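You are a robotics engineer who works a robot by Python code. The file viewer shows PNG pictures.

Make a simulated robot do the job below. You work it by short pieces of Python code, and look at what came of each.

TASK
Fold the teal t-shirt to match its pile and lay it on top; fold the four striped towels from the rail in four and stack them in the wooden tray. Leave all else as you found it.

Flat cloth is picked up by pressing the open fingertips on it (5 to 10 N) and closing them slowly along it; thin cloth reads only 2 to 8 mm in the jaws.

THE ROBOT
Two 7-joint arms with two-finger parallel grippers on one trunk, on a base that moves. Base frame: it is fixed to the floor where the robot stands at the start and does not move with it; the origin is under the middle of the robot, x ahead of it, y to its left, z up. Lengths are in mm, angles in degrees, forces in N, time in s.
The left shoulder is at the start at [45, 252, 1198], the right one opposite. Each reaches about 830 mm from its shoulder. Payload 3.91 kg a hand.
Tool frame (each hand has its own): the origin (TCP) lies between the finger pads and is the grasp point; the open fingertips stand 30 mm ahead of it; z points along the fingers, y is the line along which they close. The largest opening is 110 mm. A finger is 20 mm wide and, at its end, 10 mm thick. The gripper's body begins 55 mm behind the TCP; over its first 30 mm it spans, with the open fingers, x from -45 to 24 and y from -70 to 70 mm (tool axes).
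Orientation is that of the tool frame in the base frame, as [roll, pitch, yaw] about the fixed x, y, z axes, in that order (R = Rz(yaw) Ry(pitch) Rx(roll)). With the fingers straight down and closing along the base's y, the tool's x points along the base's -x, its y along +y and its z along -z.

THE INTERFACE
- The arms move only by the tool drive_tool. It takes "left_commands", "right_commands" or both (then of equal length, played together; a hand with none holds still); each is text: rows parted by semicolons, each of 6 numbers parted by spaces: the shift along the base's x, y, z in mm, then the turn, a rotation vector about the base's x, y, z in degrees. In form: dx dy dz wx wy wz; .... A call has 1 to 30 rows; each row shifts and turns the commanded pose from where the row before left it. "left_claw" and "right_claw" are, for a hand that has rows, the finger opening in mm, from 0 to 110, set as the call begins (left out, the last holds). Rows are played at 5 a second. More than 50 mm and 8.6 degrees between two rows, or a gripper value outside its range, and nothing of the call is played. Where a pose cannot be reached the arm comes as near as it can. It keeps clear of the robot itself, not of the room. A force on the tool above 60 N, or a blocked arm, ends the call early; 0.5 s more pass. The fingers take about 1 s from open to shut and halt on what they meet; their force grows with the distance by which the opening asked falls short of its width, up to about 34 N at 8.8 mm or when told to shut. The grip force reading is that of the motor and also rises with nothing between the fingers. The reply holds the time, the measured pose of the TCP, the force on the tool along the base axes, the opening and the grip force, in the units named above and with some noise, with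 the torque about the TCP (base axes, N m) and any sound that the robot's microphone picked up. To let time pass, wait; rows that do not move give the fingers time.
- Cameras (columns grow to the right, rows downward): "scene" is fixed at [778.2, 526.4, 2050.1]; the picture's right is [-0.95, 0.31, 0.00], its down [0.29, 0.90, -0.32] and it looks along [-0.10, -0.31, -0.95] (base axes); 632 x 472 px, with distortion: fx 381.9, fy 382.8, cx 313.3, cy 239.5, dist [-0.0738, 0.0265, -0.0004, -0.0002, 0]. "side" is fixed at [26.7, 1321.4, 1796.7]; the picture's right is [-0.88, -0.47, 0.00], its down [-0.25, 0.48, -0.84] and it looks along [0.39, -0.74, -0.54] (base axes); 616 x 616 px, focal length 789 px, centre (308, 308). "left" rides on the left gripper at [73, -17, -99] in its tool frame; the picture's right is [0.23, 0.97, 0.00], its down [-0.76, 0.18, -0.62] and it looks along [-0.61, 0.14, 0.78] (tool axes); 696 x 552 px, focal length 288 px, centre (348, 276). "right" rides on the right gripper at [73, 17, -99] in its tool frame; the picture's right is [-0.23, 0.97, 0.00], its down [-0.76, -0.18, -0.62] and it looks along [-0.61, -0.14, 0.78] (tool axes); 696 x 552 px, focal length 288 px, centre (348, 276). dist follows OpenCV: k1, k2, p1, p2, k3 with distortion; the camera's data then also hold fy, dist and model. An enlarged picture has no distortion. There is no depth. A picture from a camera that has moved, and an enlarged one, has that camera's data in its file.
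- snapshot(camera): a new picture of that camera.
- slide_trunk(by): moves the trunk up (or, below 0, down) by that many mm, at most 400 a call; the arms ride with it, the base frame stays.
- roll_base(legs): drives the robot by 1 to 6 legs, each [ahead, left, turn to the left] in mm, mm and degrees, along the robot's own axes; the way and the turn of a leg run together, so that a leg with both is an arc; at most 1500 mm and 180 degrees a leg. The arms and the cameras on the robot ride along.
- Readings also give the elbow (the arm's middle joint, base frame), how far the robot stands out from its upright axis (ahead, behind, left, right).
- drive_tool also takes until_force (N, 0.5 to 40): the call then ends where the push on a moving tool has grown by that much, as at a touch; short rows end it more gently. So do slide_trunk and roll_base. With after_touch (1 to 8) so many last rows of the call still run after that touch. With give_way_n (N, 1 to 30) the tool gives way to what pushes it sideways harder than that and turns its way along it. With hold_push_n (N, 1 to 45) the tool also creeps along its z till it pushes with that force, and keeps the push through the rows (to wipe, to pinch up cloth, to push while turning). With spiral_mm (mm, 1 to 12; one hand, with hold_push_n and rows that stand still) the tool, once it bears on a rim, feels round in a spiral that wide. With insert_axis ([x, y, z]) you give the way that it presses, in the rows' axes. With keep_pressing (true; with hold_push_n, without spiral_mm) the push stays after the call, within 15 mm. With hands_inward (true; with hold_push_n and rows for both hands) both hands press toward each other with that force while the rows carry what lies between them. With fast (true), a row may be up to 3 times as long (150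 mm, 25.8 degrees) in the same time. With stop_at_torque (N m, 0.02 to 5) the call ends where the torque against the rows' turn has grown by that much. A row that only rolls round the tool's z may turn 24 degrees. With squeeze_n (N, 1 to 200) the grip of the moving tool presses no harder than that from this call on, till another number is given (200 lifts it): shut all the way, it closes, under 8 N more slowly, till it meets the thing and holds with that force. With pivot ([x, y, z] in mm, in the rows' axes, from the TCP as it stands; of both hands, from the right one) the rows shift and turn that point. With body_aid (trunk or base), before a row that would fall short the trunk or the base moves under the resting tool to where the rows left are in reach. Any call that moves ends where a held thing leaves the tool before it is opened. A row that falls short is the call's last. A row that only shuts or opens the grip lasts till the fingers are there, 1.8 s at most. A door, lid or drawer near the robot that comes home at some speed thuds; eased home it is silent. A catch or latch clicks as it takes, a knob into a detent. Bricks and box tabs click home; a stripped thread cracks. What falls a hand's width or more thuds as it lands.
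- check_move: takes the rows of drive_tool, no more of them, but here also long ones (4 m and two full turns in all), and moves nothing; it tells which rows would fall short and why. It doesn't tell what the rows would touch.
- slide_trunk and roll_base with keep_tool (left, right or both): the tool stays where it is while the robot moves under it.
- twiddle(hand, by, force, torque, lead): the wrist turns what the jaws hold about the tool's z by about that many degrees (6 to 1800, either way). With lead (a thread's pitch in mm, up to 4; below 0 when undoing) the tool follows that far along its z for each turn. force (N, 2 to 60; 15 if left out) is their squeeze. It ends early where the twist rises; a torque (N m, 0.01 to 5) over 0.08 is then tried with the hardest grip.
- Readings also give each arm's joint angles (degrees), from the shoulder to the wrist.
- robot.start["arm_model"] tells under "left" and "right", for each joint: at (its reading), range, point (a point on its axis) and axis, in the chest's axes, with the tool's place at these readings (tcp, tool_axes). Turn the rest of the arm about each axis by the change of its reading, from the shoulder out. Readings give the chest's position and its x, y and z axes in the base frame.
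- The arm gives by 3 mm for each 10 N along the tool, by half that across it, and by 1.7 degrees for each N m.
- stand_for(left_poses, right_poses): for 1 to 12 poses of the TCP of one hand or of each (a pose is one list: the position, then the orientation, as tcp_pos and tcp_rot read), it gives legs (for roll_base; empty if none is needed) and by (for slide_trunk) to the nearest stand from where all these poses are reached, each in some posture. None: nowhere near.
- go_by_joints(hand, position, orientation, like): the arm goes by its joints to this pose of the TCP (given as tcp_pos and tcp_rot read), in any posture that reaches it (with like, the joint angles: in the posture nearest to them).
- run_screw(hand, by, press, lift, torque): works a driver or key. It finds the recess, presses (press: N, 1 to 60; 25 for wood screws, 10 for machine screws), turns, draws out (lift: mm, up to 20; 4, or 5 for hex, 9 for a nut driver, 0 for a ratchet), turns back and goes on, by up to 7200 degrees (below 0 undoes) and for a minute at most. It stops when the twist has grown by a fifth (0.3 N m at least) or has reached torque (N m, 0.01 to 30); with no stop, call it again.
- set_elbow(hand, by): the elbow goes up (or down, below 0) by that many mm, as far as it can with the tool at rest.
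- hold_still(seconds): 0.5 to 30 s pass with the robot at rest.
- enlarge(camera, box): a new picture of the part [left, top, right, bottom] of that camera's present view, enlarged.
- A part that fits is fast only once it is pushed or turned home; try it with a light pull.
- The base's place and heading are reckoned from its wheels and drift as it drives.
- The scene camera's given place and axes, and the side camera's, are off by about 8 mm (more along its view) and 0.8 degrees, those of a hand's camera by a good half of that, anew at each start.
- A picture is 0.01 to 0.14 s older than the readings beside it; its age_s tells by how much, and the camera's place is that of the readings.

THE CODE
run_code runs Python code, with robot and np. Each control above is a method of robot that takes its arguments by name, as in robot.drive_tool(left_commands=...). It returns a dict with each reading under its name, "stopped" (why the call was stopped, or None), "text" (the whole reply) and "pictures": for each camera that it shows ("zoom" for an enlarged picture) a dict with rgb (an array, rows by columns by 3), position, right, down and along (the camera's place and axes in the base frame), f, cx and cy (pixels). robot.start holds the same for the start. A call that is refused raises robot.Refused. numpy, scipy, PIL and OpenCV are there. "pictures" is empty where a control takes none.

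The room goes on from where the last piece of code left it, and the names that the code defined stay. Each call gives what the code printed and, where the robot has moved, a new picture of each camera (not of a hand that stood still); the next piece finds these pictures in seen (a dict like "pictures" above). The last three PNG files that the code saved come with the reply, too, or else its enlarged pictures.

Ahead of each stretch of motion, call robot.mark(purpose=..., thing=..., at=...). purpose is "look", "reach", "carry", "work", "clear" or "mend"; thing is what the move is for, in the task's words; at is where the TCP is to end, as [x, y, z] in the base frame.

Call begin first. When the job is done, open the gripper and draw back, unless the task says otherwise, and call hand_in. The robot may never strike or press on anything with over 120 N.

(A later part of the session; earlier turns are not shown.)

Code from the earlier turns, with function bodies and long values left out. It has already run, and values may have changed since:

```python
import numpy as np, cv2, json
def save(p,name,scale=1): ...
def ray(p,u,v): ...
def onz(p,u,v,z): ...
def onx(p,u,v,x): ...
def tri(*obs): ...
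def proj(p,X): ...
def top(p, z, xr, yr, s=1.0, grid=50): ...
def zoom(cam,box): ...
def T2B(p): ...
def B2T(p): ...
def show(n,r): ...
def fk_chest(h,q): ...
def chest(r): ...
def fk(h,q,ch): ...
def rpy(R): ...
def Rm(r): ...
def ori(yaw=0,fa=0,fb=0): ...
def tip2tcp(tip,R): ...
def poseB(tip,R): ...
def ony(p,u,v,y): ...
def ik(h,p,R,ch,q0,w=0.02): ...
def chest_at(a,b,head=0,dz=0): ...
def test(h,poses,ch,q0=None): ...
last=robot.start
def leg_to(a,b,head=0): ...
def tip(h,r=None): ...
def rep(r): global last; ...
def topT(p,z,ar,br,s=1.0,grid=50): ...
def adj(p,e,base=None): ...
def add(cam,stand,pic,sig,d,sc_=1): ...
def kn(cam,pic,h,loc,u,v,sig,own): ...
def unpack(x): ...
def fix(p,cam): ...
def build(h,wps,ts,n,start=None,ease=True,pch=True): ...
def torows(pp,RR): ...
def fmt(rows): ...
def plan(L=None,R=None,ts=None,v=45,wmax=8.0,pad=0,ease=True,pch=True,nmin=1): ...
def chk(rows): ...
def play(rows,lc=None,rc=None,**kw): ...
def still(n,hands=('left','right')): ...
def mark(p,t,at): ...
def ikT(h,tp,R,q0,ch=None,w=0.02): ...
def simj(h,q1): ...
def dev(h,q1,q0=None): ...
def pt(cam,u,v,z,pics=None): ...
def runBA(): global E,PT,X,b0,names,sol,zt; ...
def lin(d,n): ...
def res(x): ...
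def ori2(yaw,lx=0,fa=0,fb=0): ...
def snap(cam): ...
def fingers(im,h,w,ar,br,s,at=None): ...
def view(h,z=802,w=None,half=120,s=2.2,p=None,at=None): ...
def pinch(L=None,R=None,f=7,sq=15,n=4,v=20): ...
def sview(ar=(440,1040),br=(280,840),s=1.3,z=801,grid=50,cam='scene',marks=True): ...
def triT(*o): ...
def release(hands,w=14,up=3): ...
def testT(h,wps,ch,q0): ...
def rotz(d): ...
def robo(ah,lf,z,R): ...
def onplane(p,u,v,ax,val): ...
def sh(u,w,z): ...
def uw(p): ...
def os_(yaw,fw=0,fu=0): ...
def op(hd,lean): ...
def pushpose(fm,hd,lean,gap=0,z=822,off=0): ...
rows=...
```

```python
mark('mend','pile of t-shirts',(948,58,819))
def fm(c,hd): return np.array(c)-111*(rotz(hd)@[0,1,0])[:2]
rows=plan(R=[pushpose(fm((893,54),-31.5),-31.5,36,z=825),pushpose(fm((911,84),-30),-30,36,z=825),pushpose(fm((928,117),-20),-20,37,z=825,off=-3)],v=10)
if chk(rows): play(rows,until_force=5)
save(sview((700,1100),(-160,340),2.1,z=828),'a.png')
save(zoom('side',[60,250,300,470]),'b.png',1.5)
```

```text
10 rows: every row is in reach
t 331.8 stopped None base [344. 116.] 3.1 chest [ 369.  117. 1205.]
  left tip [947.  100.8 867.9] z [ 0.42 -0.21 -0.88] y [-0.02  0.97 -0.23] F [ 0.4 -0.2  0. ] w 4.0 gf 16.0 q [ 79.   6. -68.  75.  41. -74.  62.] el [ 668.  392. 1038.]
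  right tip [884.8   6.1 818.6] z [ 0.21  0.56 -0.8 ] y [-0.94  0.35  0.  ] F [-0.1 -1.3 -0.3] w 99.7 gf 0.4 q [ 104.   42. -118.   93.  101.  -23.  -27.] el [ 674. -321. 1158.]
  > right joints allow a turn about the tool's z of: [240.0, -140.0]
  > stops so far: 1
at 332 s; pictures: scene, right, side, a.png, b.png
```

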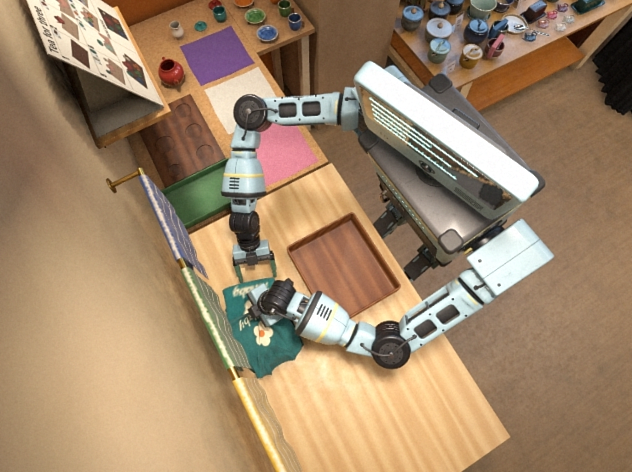

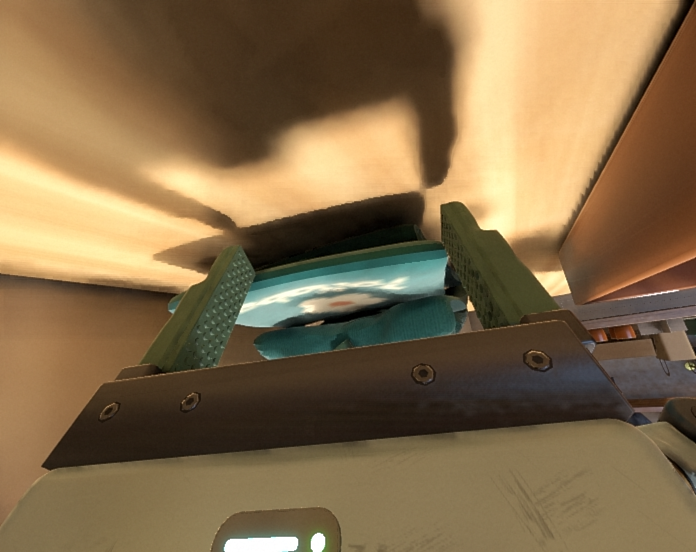

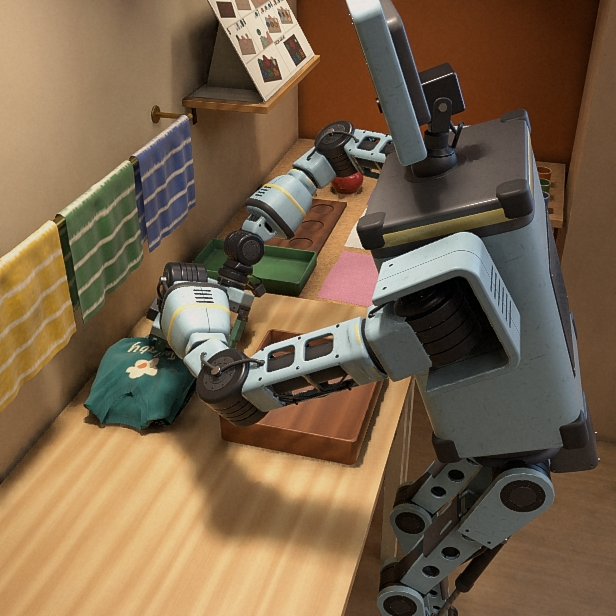

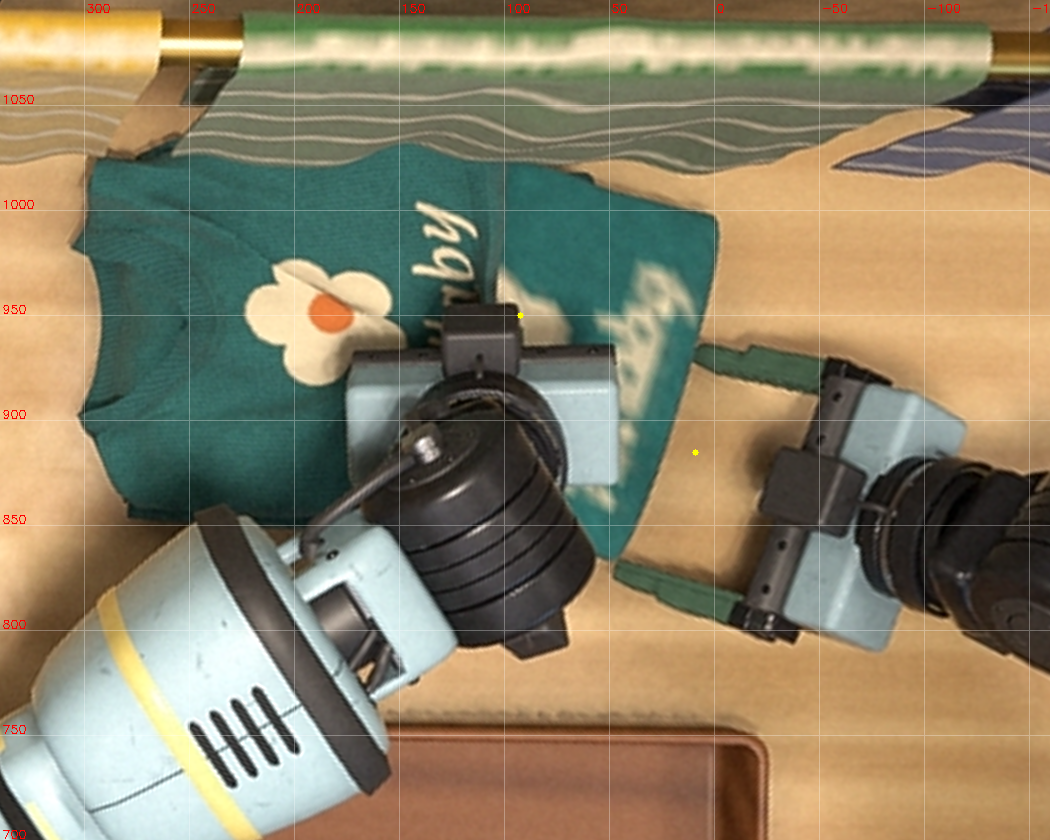

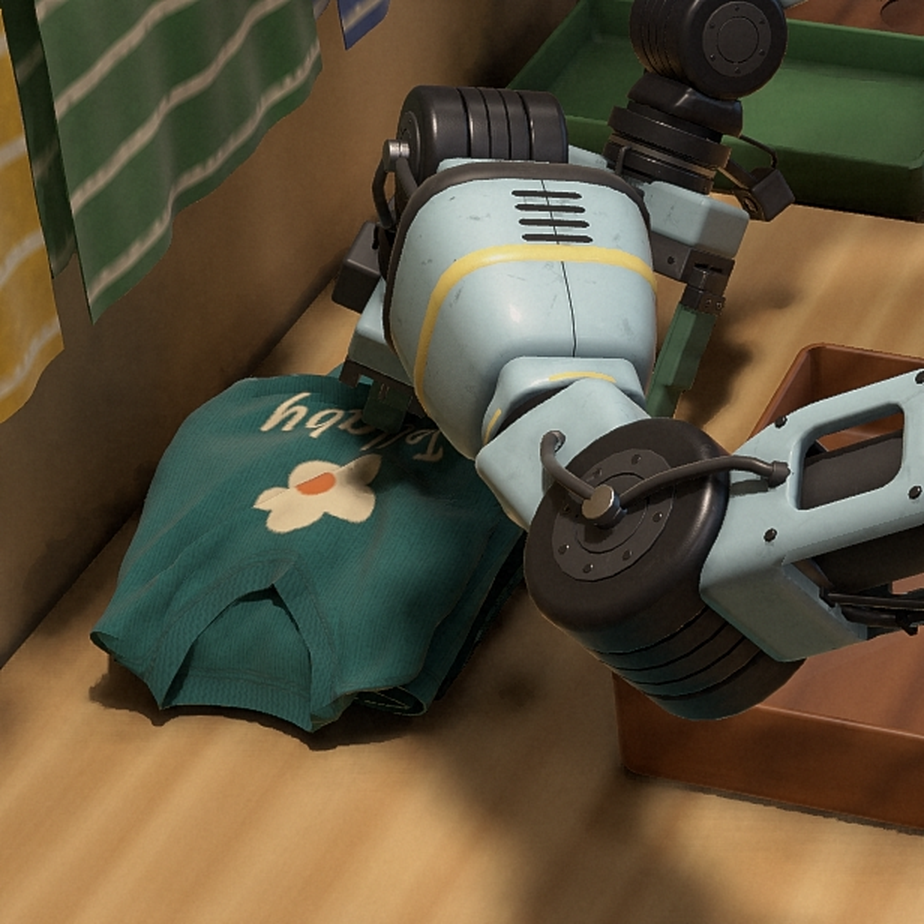

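```python
rows=plan(R=[pushpose((922,28),-16,38,z=825,off=-16),pushpose((935,46),-7,40,z=825,off=-10),pushpose((948,64),3,42,z=825,off=-10)],v=10)
if chk(rows): play(rows,until_force=5)
save(sview((700,1100),(-160,340),2.1,z=828),'a.png')
save(zoom('side',[60,250,300,470]),'b.png',1.5)
save(zoom('right',[130,160,520,400]),'c.png',1.5)
```

```text
9 rows: every row is in reach
t 335.6 stopped stopped in row 9 (right hand): the force on the tool changed by as much as was asked; the commanded pose now lies on the row's line, as far along as the tool got base [344. 116.] 3.1 chest [ 369.  117. 1206.]
  left tip [947.1 100.8 868.3] z [ 0.42 -0.21 -0.88] y [-0.02  0.97 -0.23] F [-0.  -0.2 -0.2] w 4.0 gf 15.8 q [ 79.   6. -68.  74.  41. -74.  62.] el [ 667.  391. 1039.]
  right tip [934.3  50.5 818.6] z [-0.    0.66 -0.75] y [-1.   -0.01 -0.  ] F [ 0.6 -0.1 -0.7] w 99.7 gf 0.2 q [ 91.  29. -96.  63. 125. -49. -74.] el [ 696. -253. 1097.]
  > right joints allow a turn about the tool's z of: [260.0, -100.0]
  > stops so far: 1
  > stopped in row 9 (right hand): the force on the tool changed by as much as was asked; the commanded pose now lies on the row's line, as far along as the tool got
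at 337 s; pictures: scene, right, side, a.png, b.png, c.png
```

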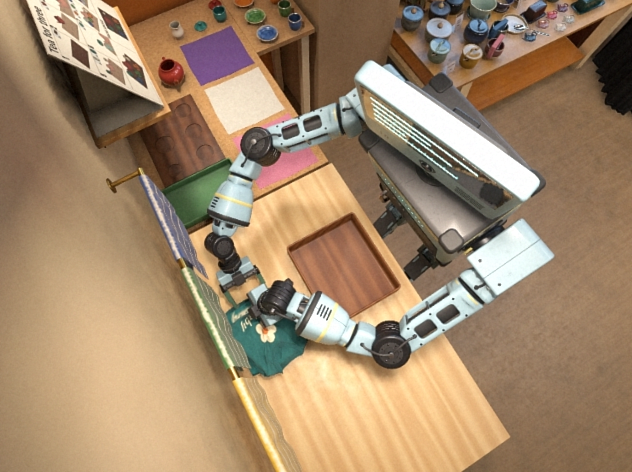

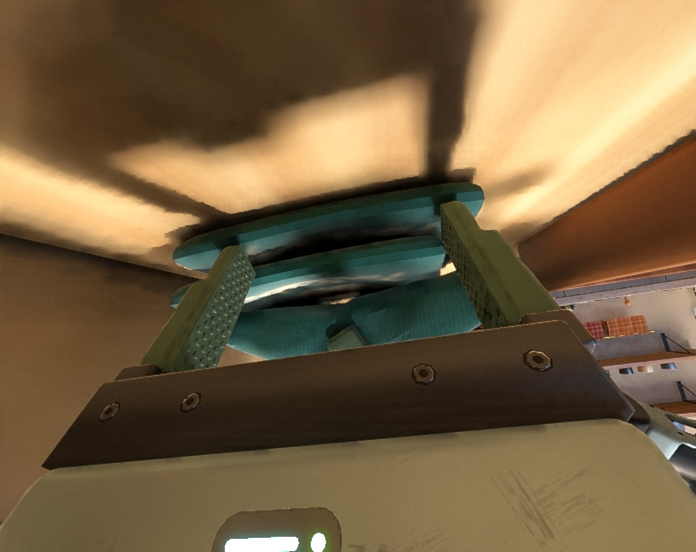

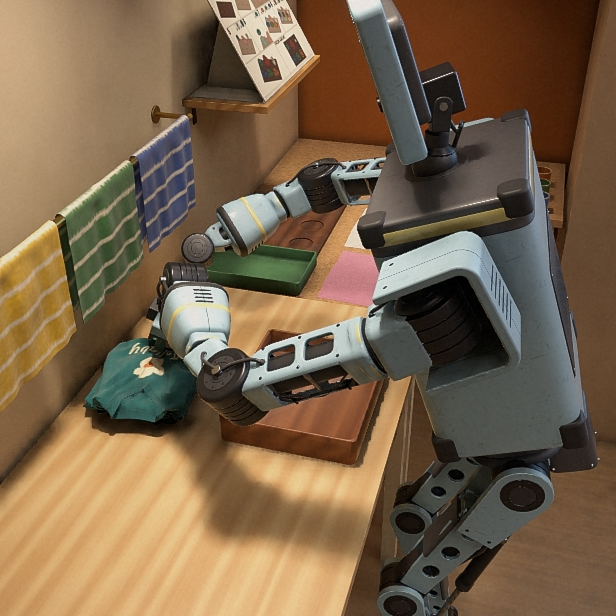

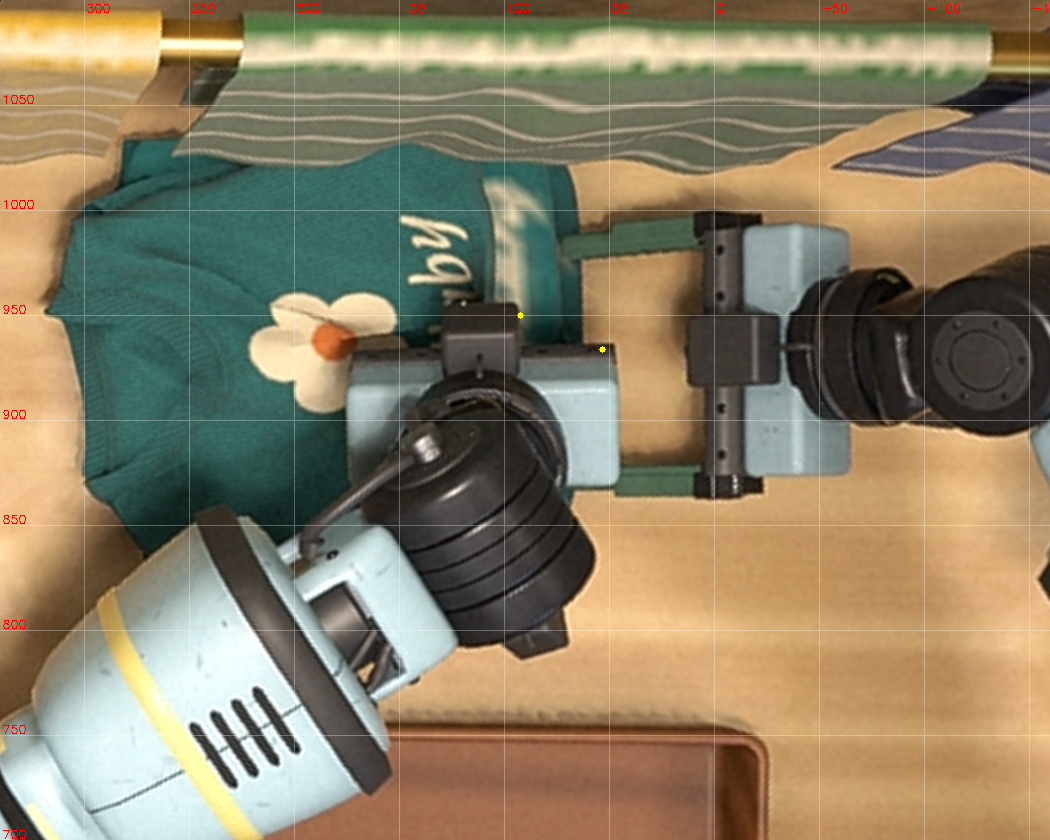

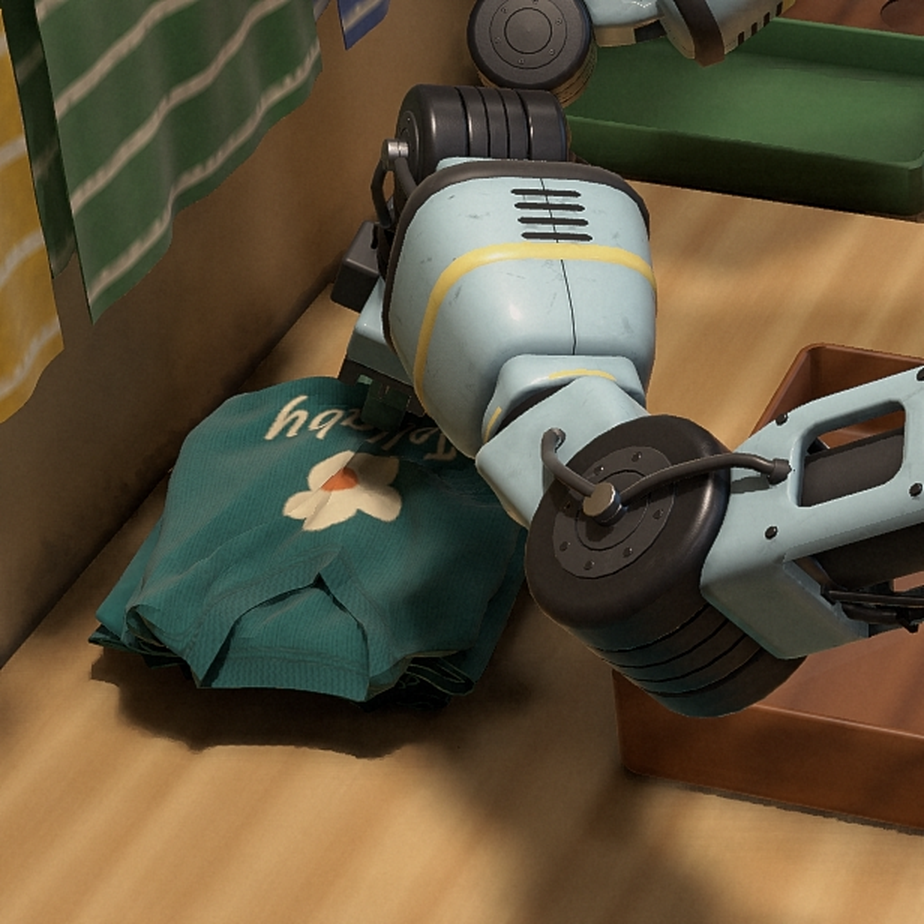

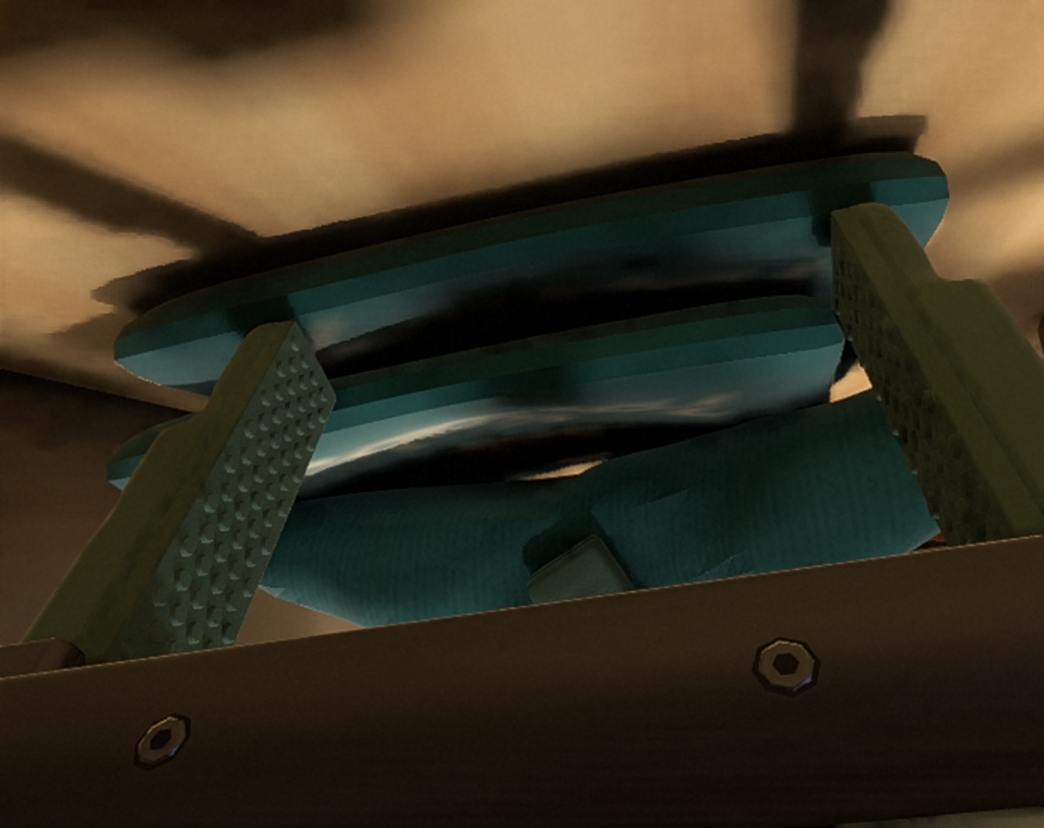

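```python
mark('carry','teal t-shirt',(952,82,855))
rows=plan(L=[((952,80,868),ori(2,26,-14))],v=7)
if chk(rows): play(rows,until_force=4)
mark('clear','pile of t-shirts',(900,-40,880))
p0,R0=tip('right')
rows=plan(R=[(p0+[0,-18,4],R0),((905,-45,880),op(-4,40))],L=[((952,80,866),ori(2,26,-12)),((952,80,855),ori(2,25,12))],v=20)
if chk(rows): play(rows)
save(sview((760,1100),(-20,380),2.5,z=845),'a.png')
save(zoom('side',[60,250,300,470]),'b.png',1.5)
```

```text
4 rows: every row is in reach
t 339.1 stopped None base [344. 116.] 3.1 chest [ 369.  117. 1206.]
  left tip [951.9  79.7 869.2] z [ 0.43 -0.24 -0.87] y [ 0.02  0.97 -0.25] F [ 0.1 -0.2 -0.3] w 4.0 gf 15.6 q [ 79.   3. -68.  71.  40. -71.  60.] el [ 668.  375. 1040.]
  right tip [933.7  50.9 818.9] z [-0.02  0.66 -0.75] y [-1.   -0.02  0.  ] F [ 0.6 -0.2 -0.7] w 99.7 gf 0.0 q [ 91.  29. -96.  62. 125. -50. -76.] el [ 696. -251. 1097.]
  > left joints allow a turn about the tool's z of: [250.0, -140.0]
  > stops so far: 1
8 rows: every row is in reach
t 341.4 stopped None base [344. 116.] 3.1 chest [ 369.  117. 1206.]
  left tip [951.8  79.9 855. ] z [ 0.42  0.2  -0.88] y [-0.08  0.98  0.19] F [ 0.1 -0.9  0.7] w 4.0 gf 16.1 q [ 86. -13. -77.  49.  32. -85.  61.] el [ 672.  280. 1075.]
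  right tip [904.6 -44.9 879.2] z [ 0.05  0.64 -0.76] y [-1.    0.07 -0.  ] F [ 0.5 -0.1 -1.1] w 99.7 gf 0.0 q [ 97.  48. -98.  83. 122. -49. -66.] el [ 650. -349. 1143.]
  > left joints allow a turn about the tool's z of: [240.0, -120.0]
  > right joints allow a turn about the tool's z of: [260.0, -110.0]
  > stops so far: 1
at 341 s; pictures: scene, right, left, side, a.png, b.png
```

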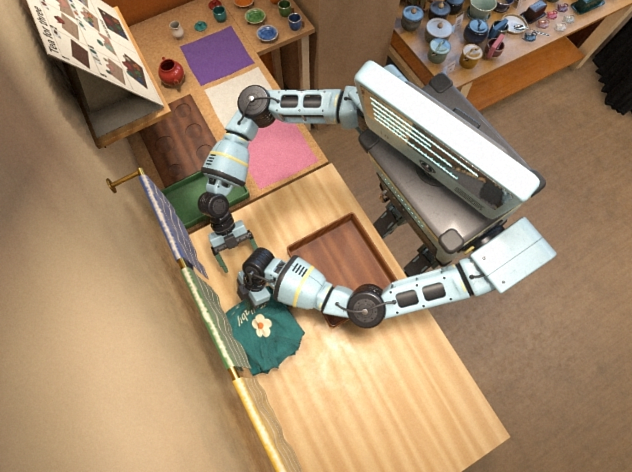

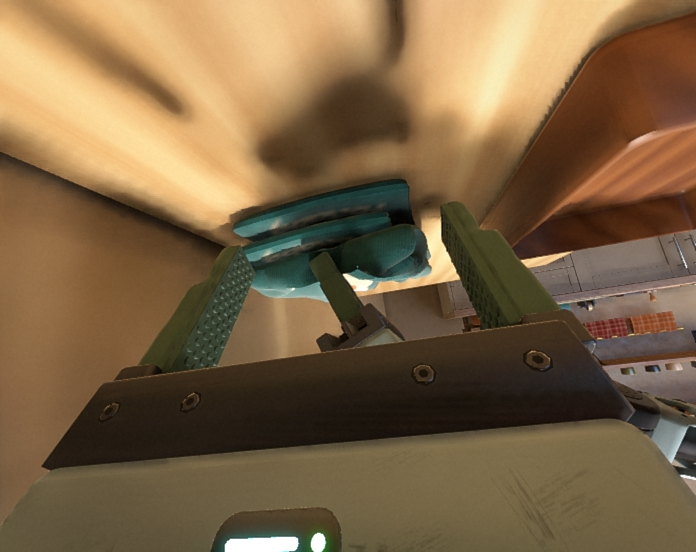

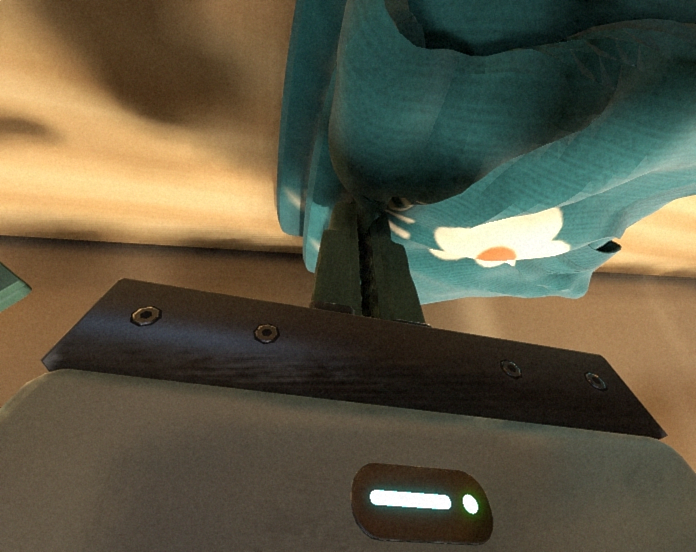

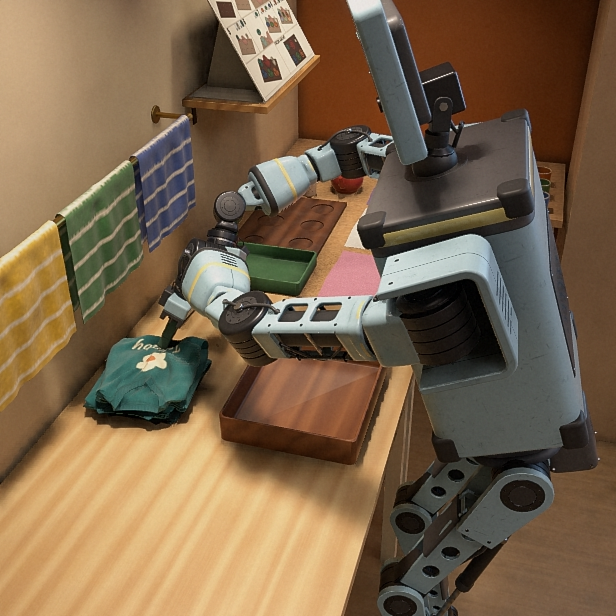

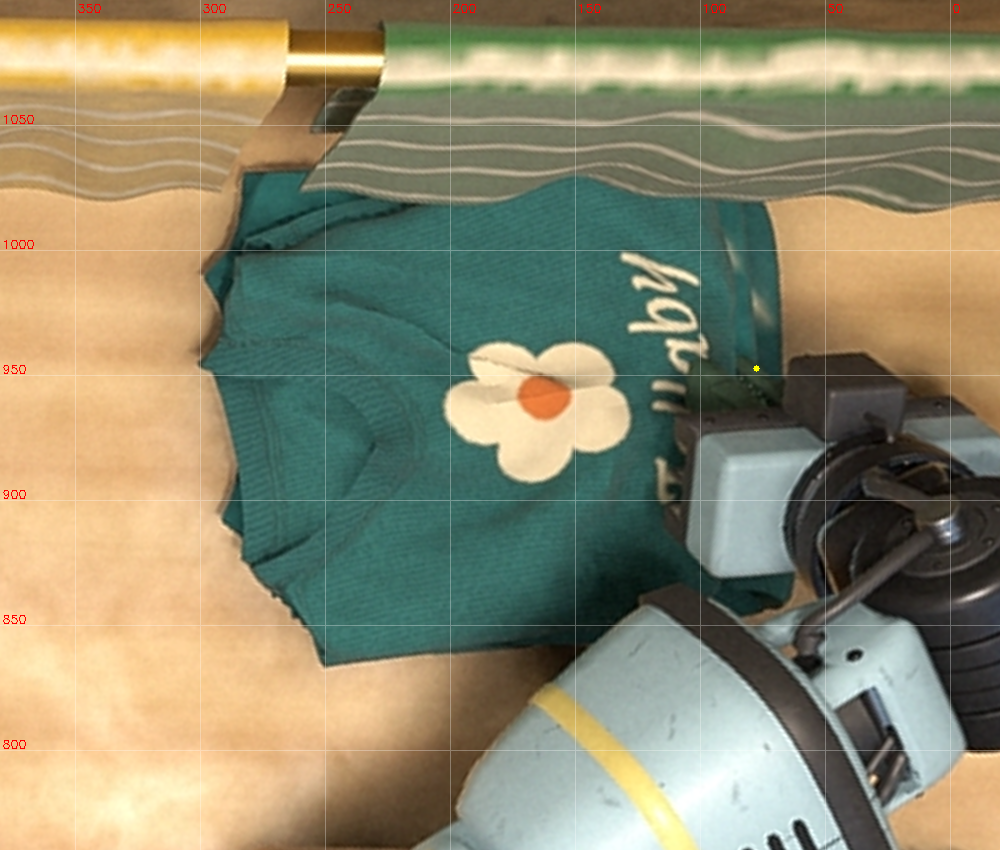

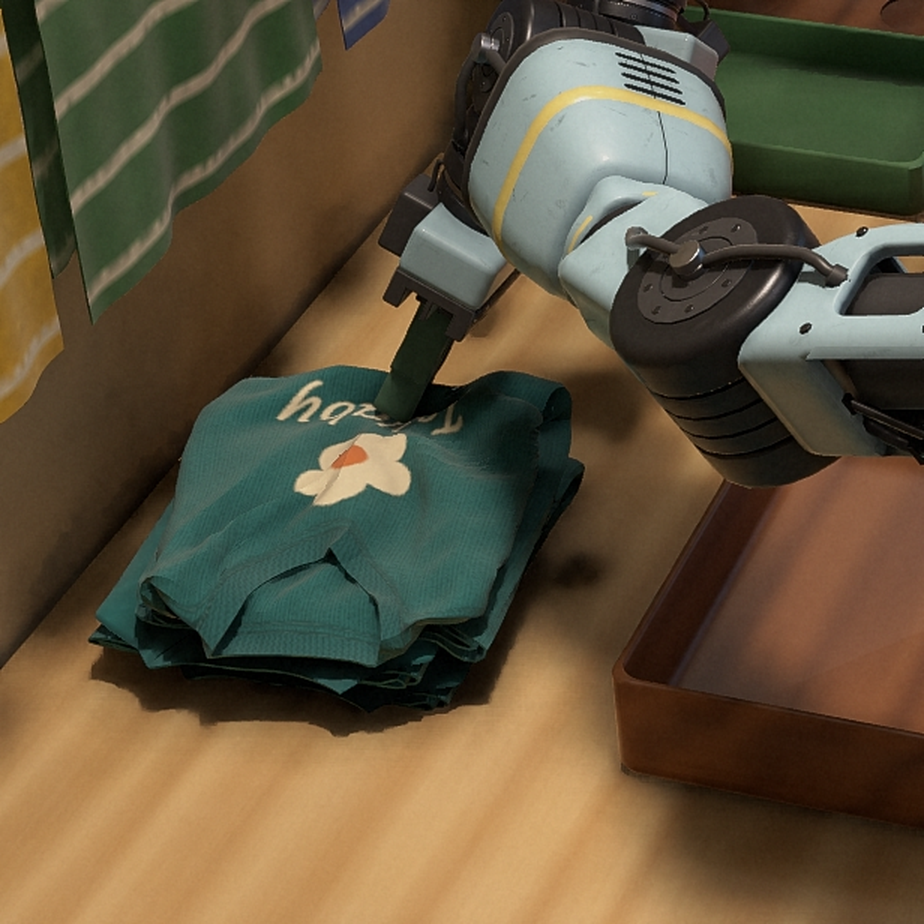

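```python
mark('clear','teal t-shirt',(945,76,890))
release(('left',),w=20,up=1)
mark('reach','teal t-shirt',(900,320,910))
rows=plan(L=[((942,72,890),ori(2,25,12)),((915,190,925),ori(4,25,0)),((895,325,905),ori(6,24,-14))],v=38)
if chk(rows): play(rows,lc=40)
save(sview((760,1100),(-20,380),2.5,z=845),'a.png')
save(snap('left'),'b.png',1.4)
save(zoom('right',[210,150,460,330]),'c.png',1.4)
```

```text
t 342.1 stopped None base [344. 116.] 3.1 chest [ 369.  117. 1206.]
  left tip [951.7  79.8 856.3] z [ 0.42  0.2  -0.88] y [-0.08  0.98  0.19] F [ 0.  -0.8  0.1] w 19.8 gf 0.3 q [ 86. -13. -77.  50.  32. -85.  61.] el [ 673.  281. 1075.]
  right tip [904.5 -45.  879.4] z [ 0.05  0.64 -0.76] y [-1.    0.07 -0.  ] F [ 0.3 -0.2 -1. ] w 99.7 gf 0.1 q [ 97.  48. -97.  83. 122. -49. -66.] el [ 650. -349. 1143.]
  > left joints allow a turn about the tool's z of: [240.0, -120.0]
  > stops so far: 1
12 rows: every row is in reach
t 344.8 stopped None base [344. 116.] 3.1 chest [ 369.  117. 1206.]
  left tip [895.  325.5 904.2] z [ 0.4  -0.23 -0.89] y [-0.05  0.96 -0.27] F [ 0.1 -0.4  0.2] w 39.8 gf 0.1 q [ 71.  41. -55. 104.  56. -76.  54.] el [ 583.  582. 1047.]
  right tip [904.4 -45.1 879.4] z [ 0.05  0.64 -0.76] y [-1.    0.07 -0.  ] F [ 0.2 -0.2 -0.9] w 99.7 gf 0.0 q [ 97.  48. -97.  83. 122. -49. -66.] el [ 650. -349. 1143.]
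  > left joints allow a turn about the tool's z of: [240.0, -170.0]
  > stops so far: 1
at 345 s; pictures: scene, left, side, a.png, b.png, c.png
```

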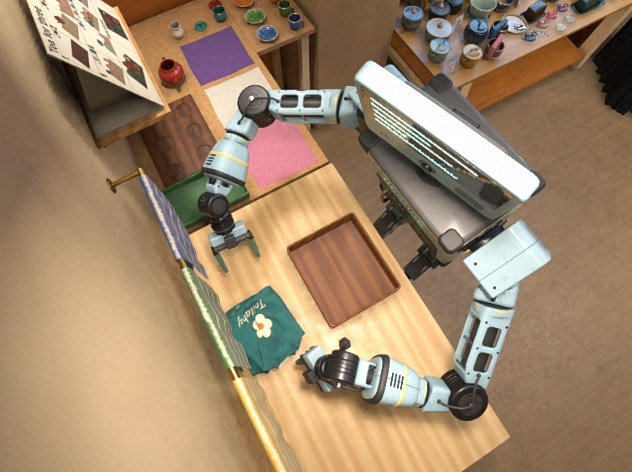

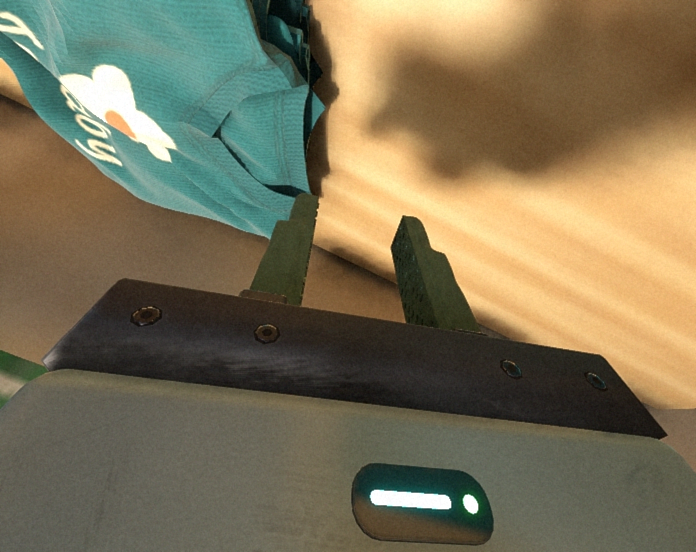

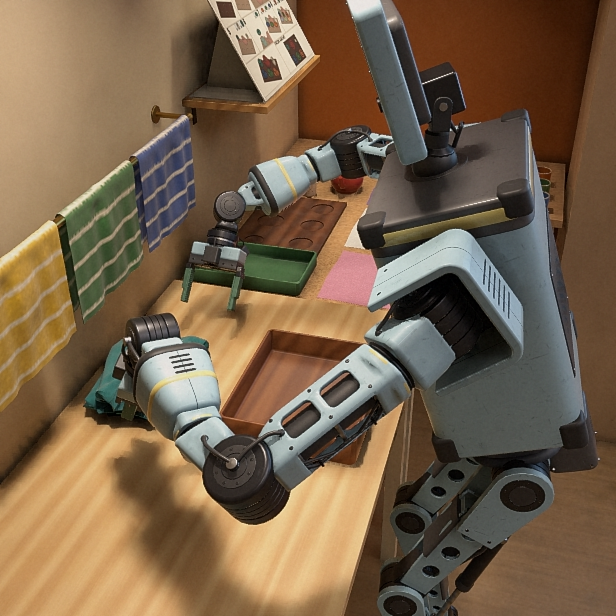

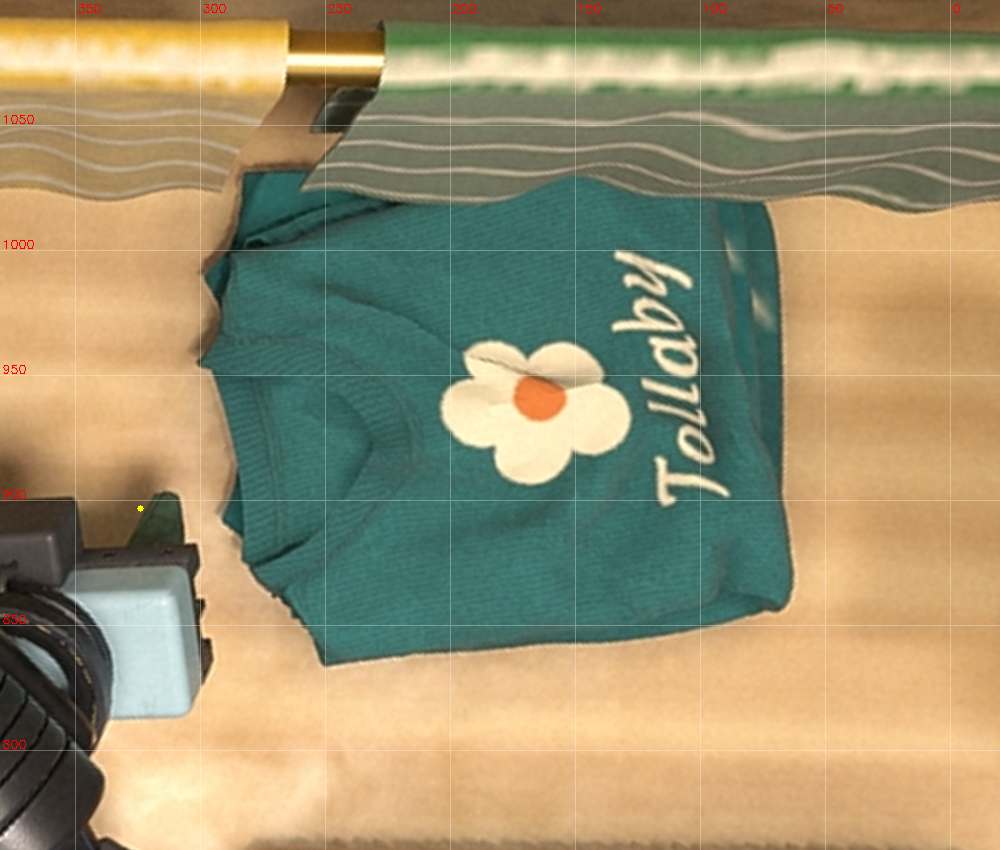

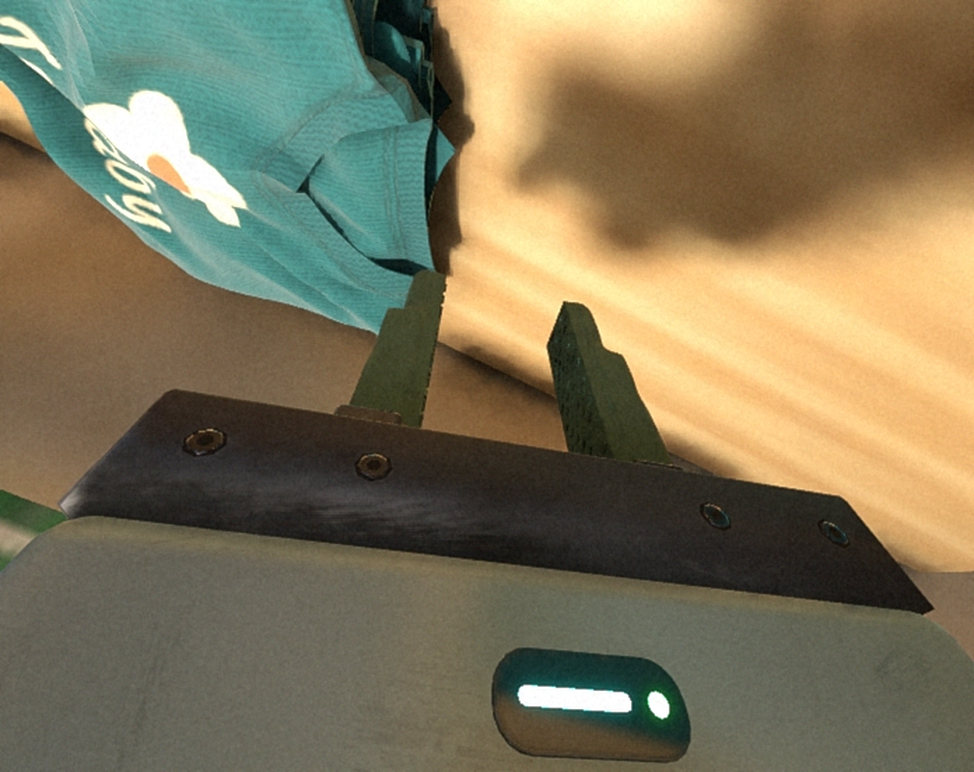

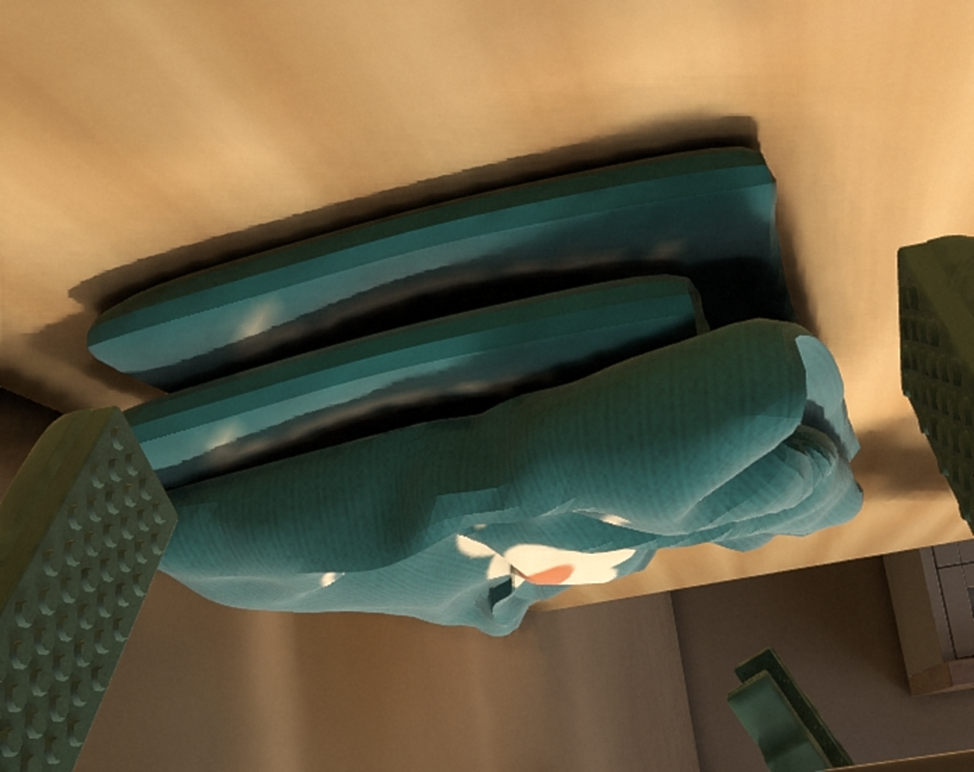

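```python
pc=fix(zoom('scene',[215,275,325,385]),'scene');pl_=fix(zoom('left',[0,0,350,260]),'left');pz=fix(zoom('right',[210,150,460,330]),'right')
save(pc,'a.png',1.5);save(pl_,'b.png',1.5);save(pz,'c.png',1.5)
```

```text
at 345 s; pictures: a.png, b.png, c.png
```

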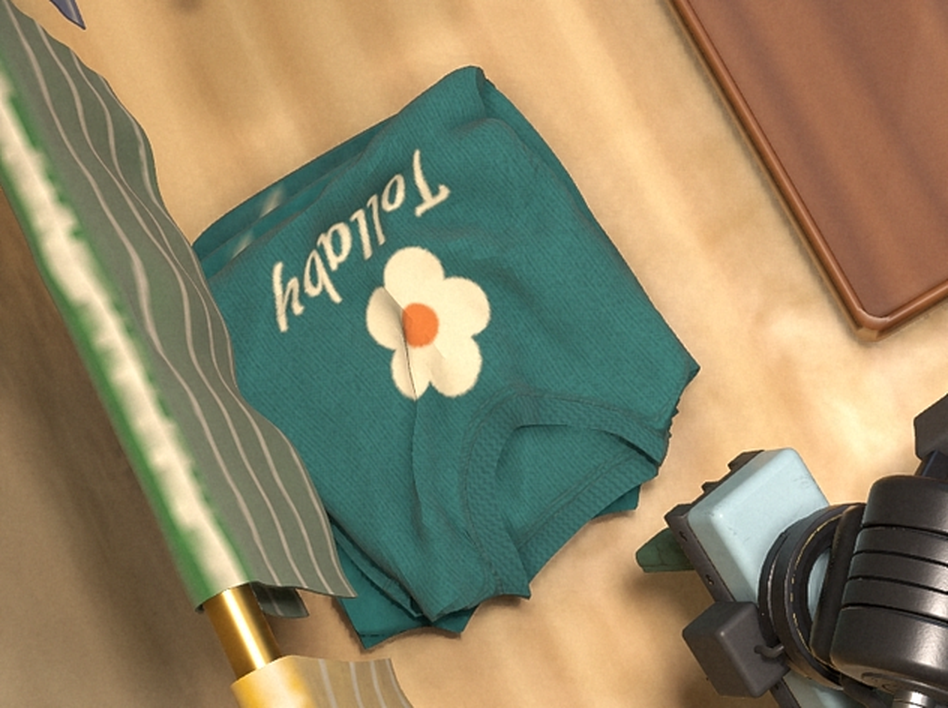

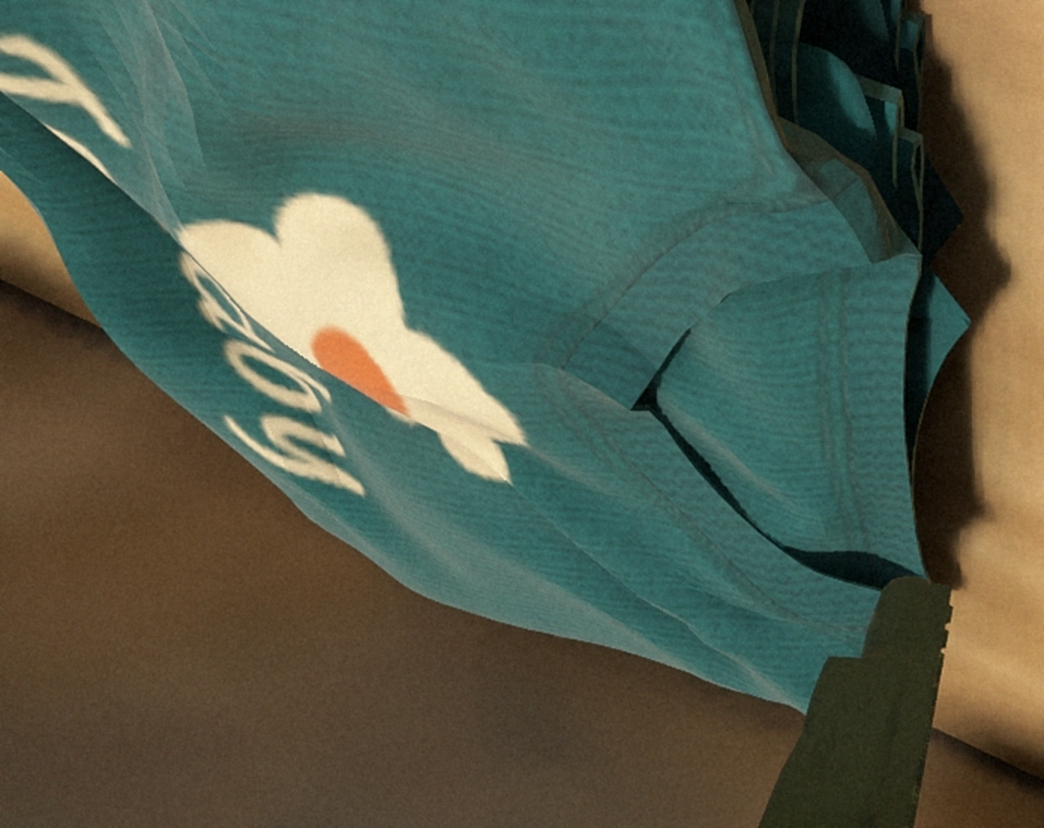

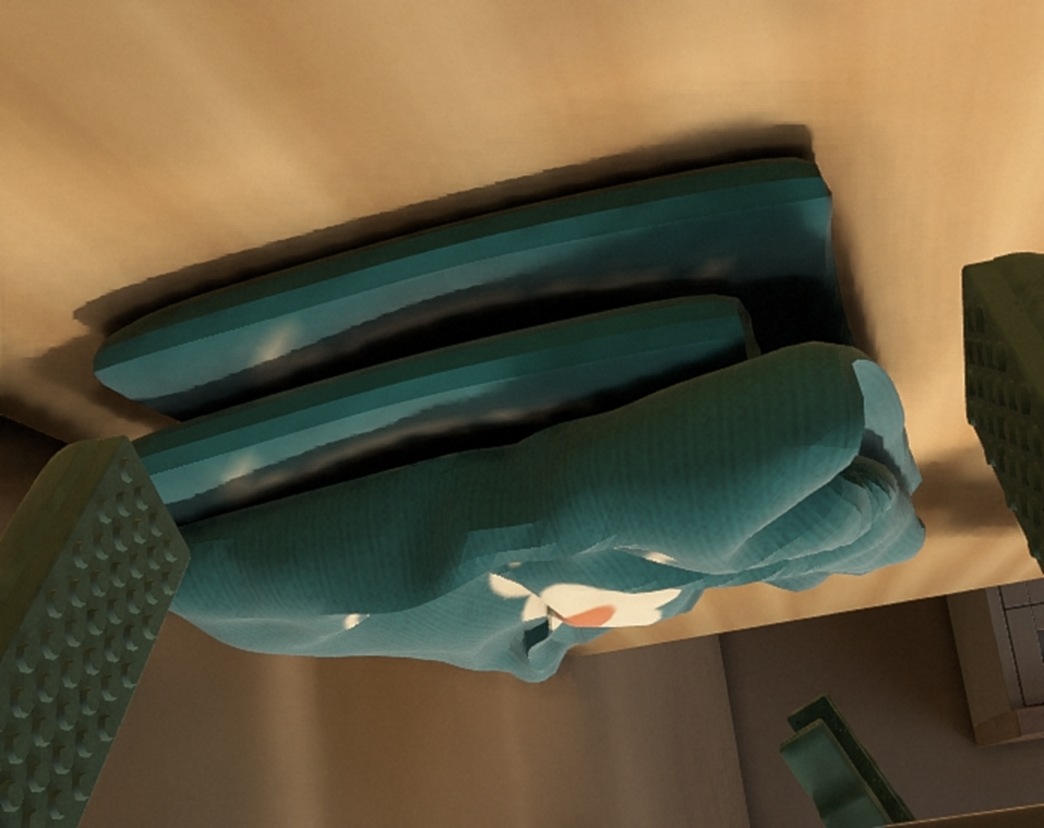

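```python
k=1/1.5
print('flower',triT((pc,420*k,325*k),(pl_,358*k,372*k),(pz,587*k,617*k)))
print('y tip',triT((pc,286*k,331*k),(pl_,362*k,492*k)))
print('T end',triT((pc,417*k,215*k),(pl_,128*k,146*k)))
print('neck V',triT((pc,520*k,425*k),(pl_,640*k,405*k)))
print('near neck',triT((pc,657*k,470*k),(pl_,918*k,257*k)))
print('far neck',triT((pc,530*k,597*k),(pl_,925*k,578*k)))
print('pile neck',triT((pc,637*k,508*k),(pl_,970*k,320*k)))
print('near corner top',triT((pc,470*k,72*k),(pz,860*k,440*k)))
print('crease',triT((pc,415*k,398*k),(pl_,525*k,445*k),(pz,545*k,622*k)))
```

```text
flower (array([941.8, 161.3, 871.1]), [8.7, 8.8, 7.0])
y tip (array([990.6, 136.9, 875.9]), [5.7, 5.7])
T end (array([912.9, 121.5, 873.2]), [3.7, 3.7])
neck V (array([916.9, 229.8, 873.2]), [5.2, 5.2])
near neck (array([872.6, 278.5, 857.5]), [4.9, 4.9])
far neck (array([951.5, 292.6, 851.7]), [9.7, 9.7])
pile neck (array([889.4, 286.1, 842.1]), [6.4, 6.4])
near corner top (array([862.8,  71. , 856.3]), [1.7, 1.7])
crease (array([959.6, 187.9, 861.6]), [9.2, 8.7, 7.1])
at 345 s; pictures: none, as the robot has not moved
```

```python
ps=fix(zoom('side',[0,95,240,420]),'side');save(ps,'a.png',1.7)
pc=fix(zoom('scene',[95,150,300,472]),'scene');save(pc,'b.png',1.9)
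print(ps['rgb'].shape,pc['rgb'].shape)
```

```text
(616, 616, 3) (472, 632, 3)
at 345 s; pictures: a.png, b.png
```

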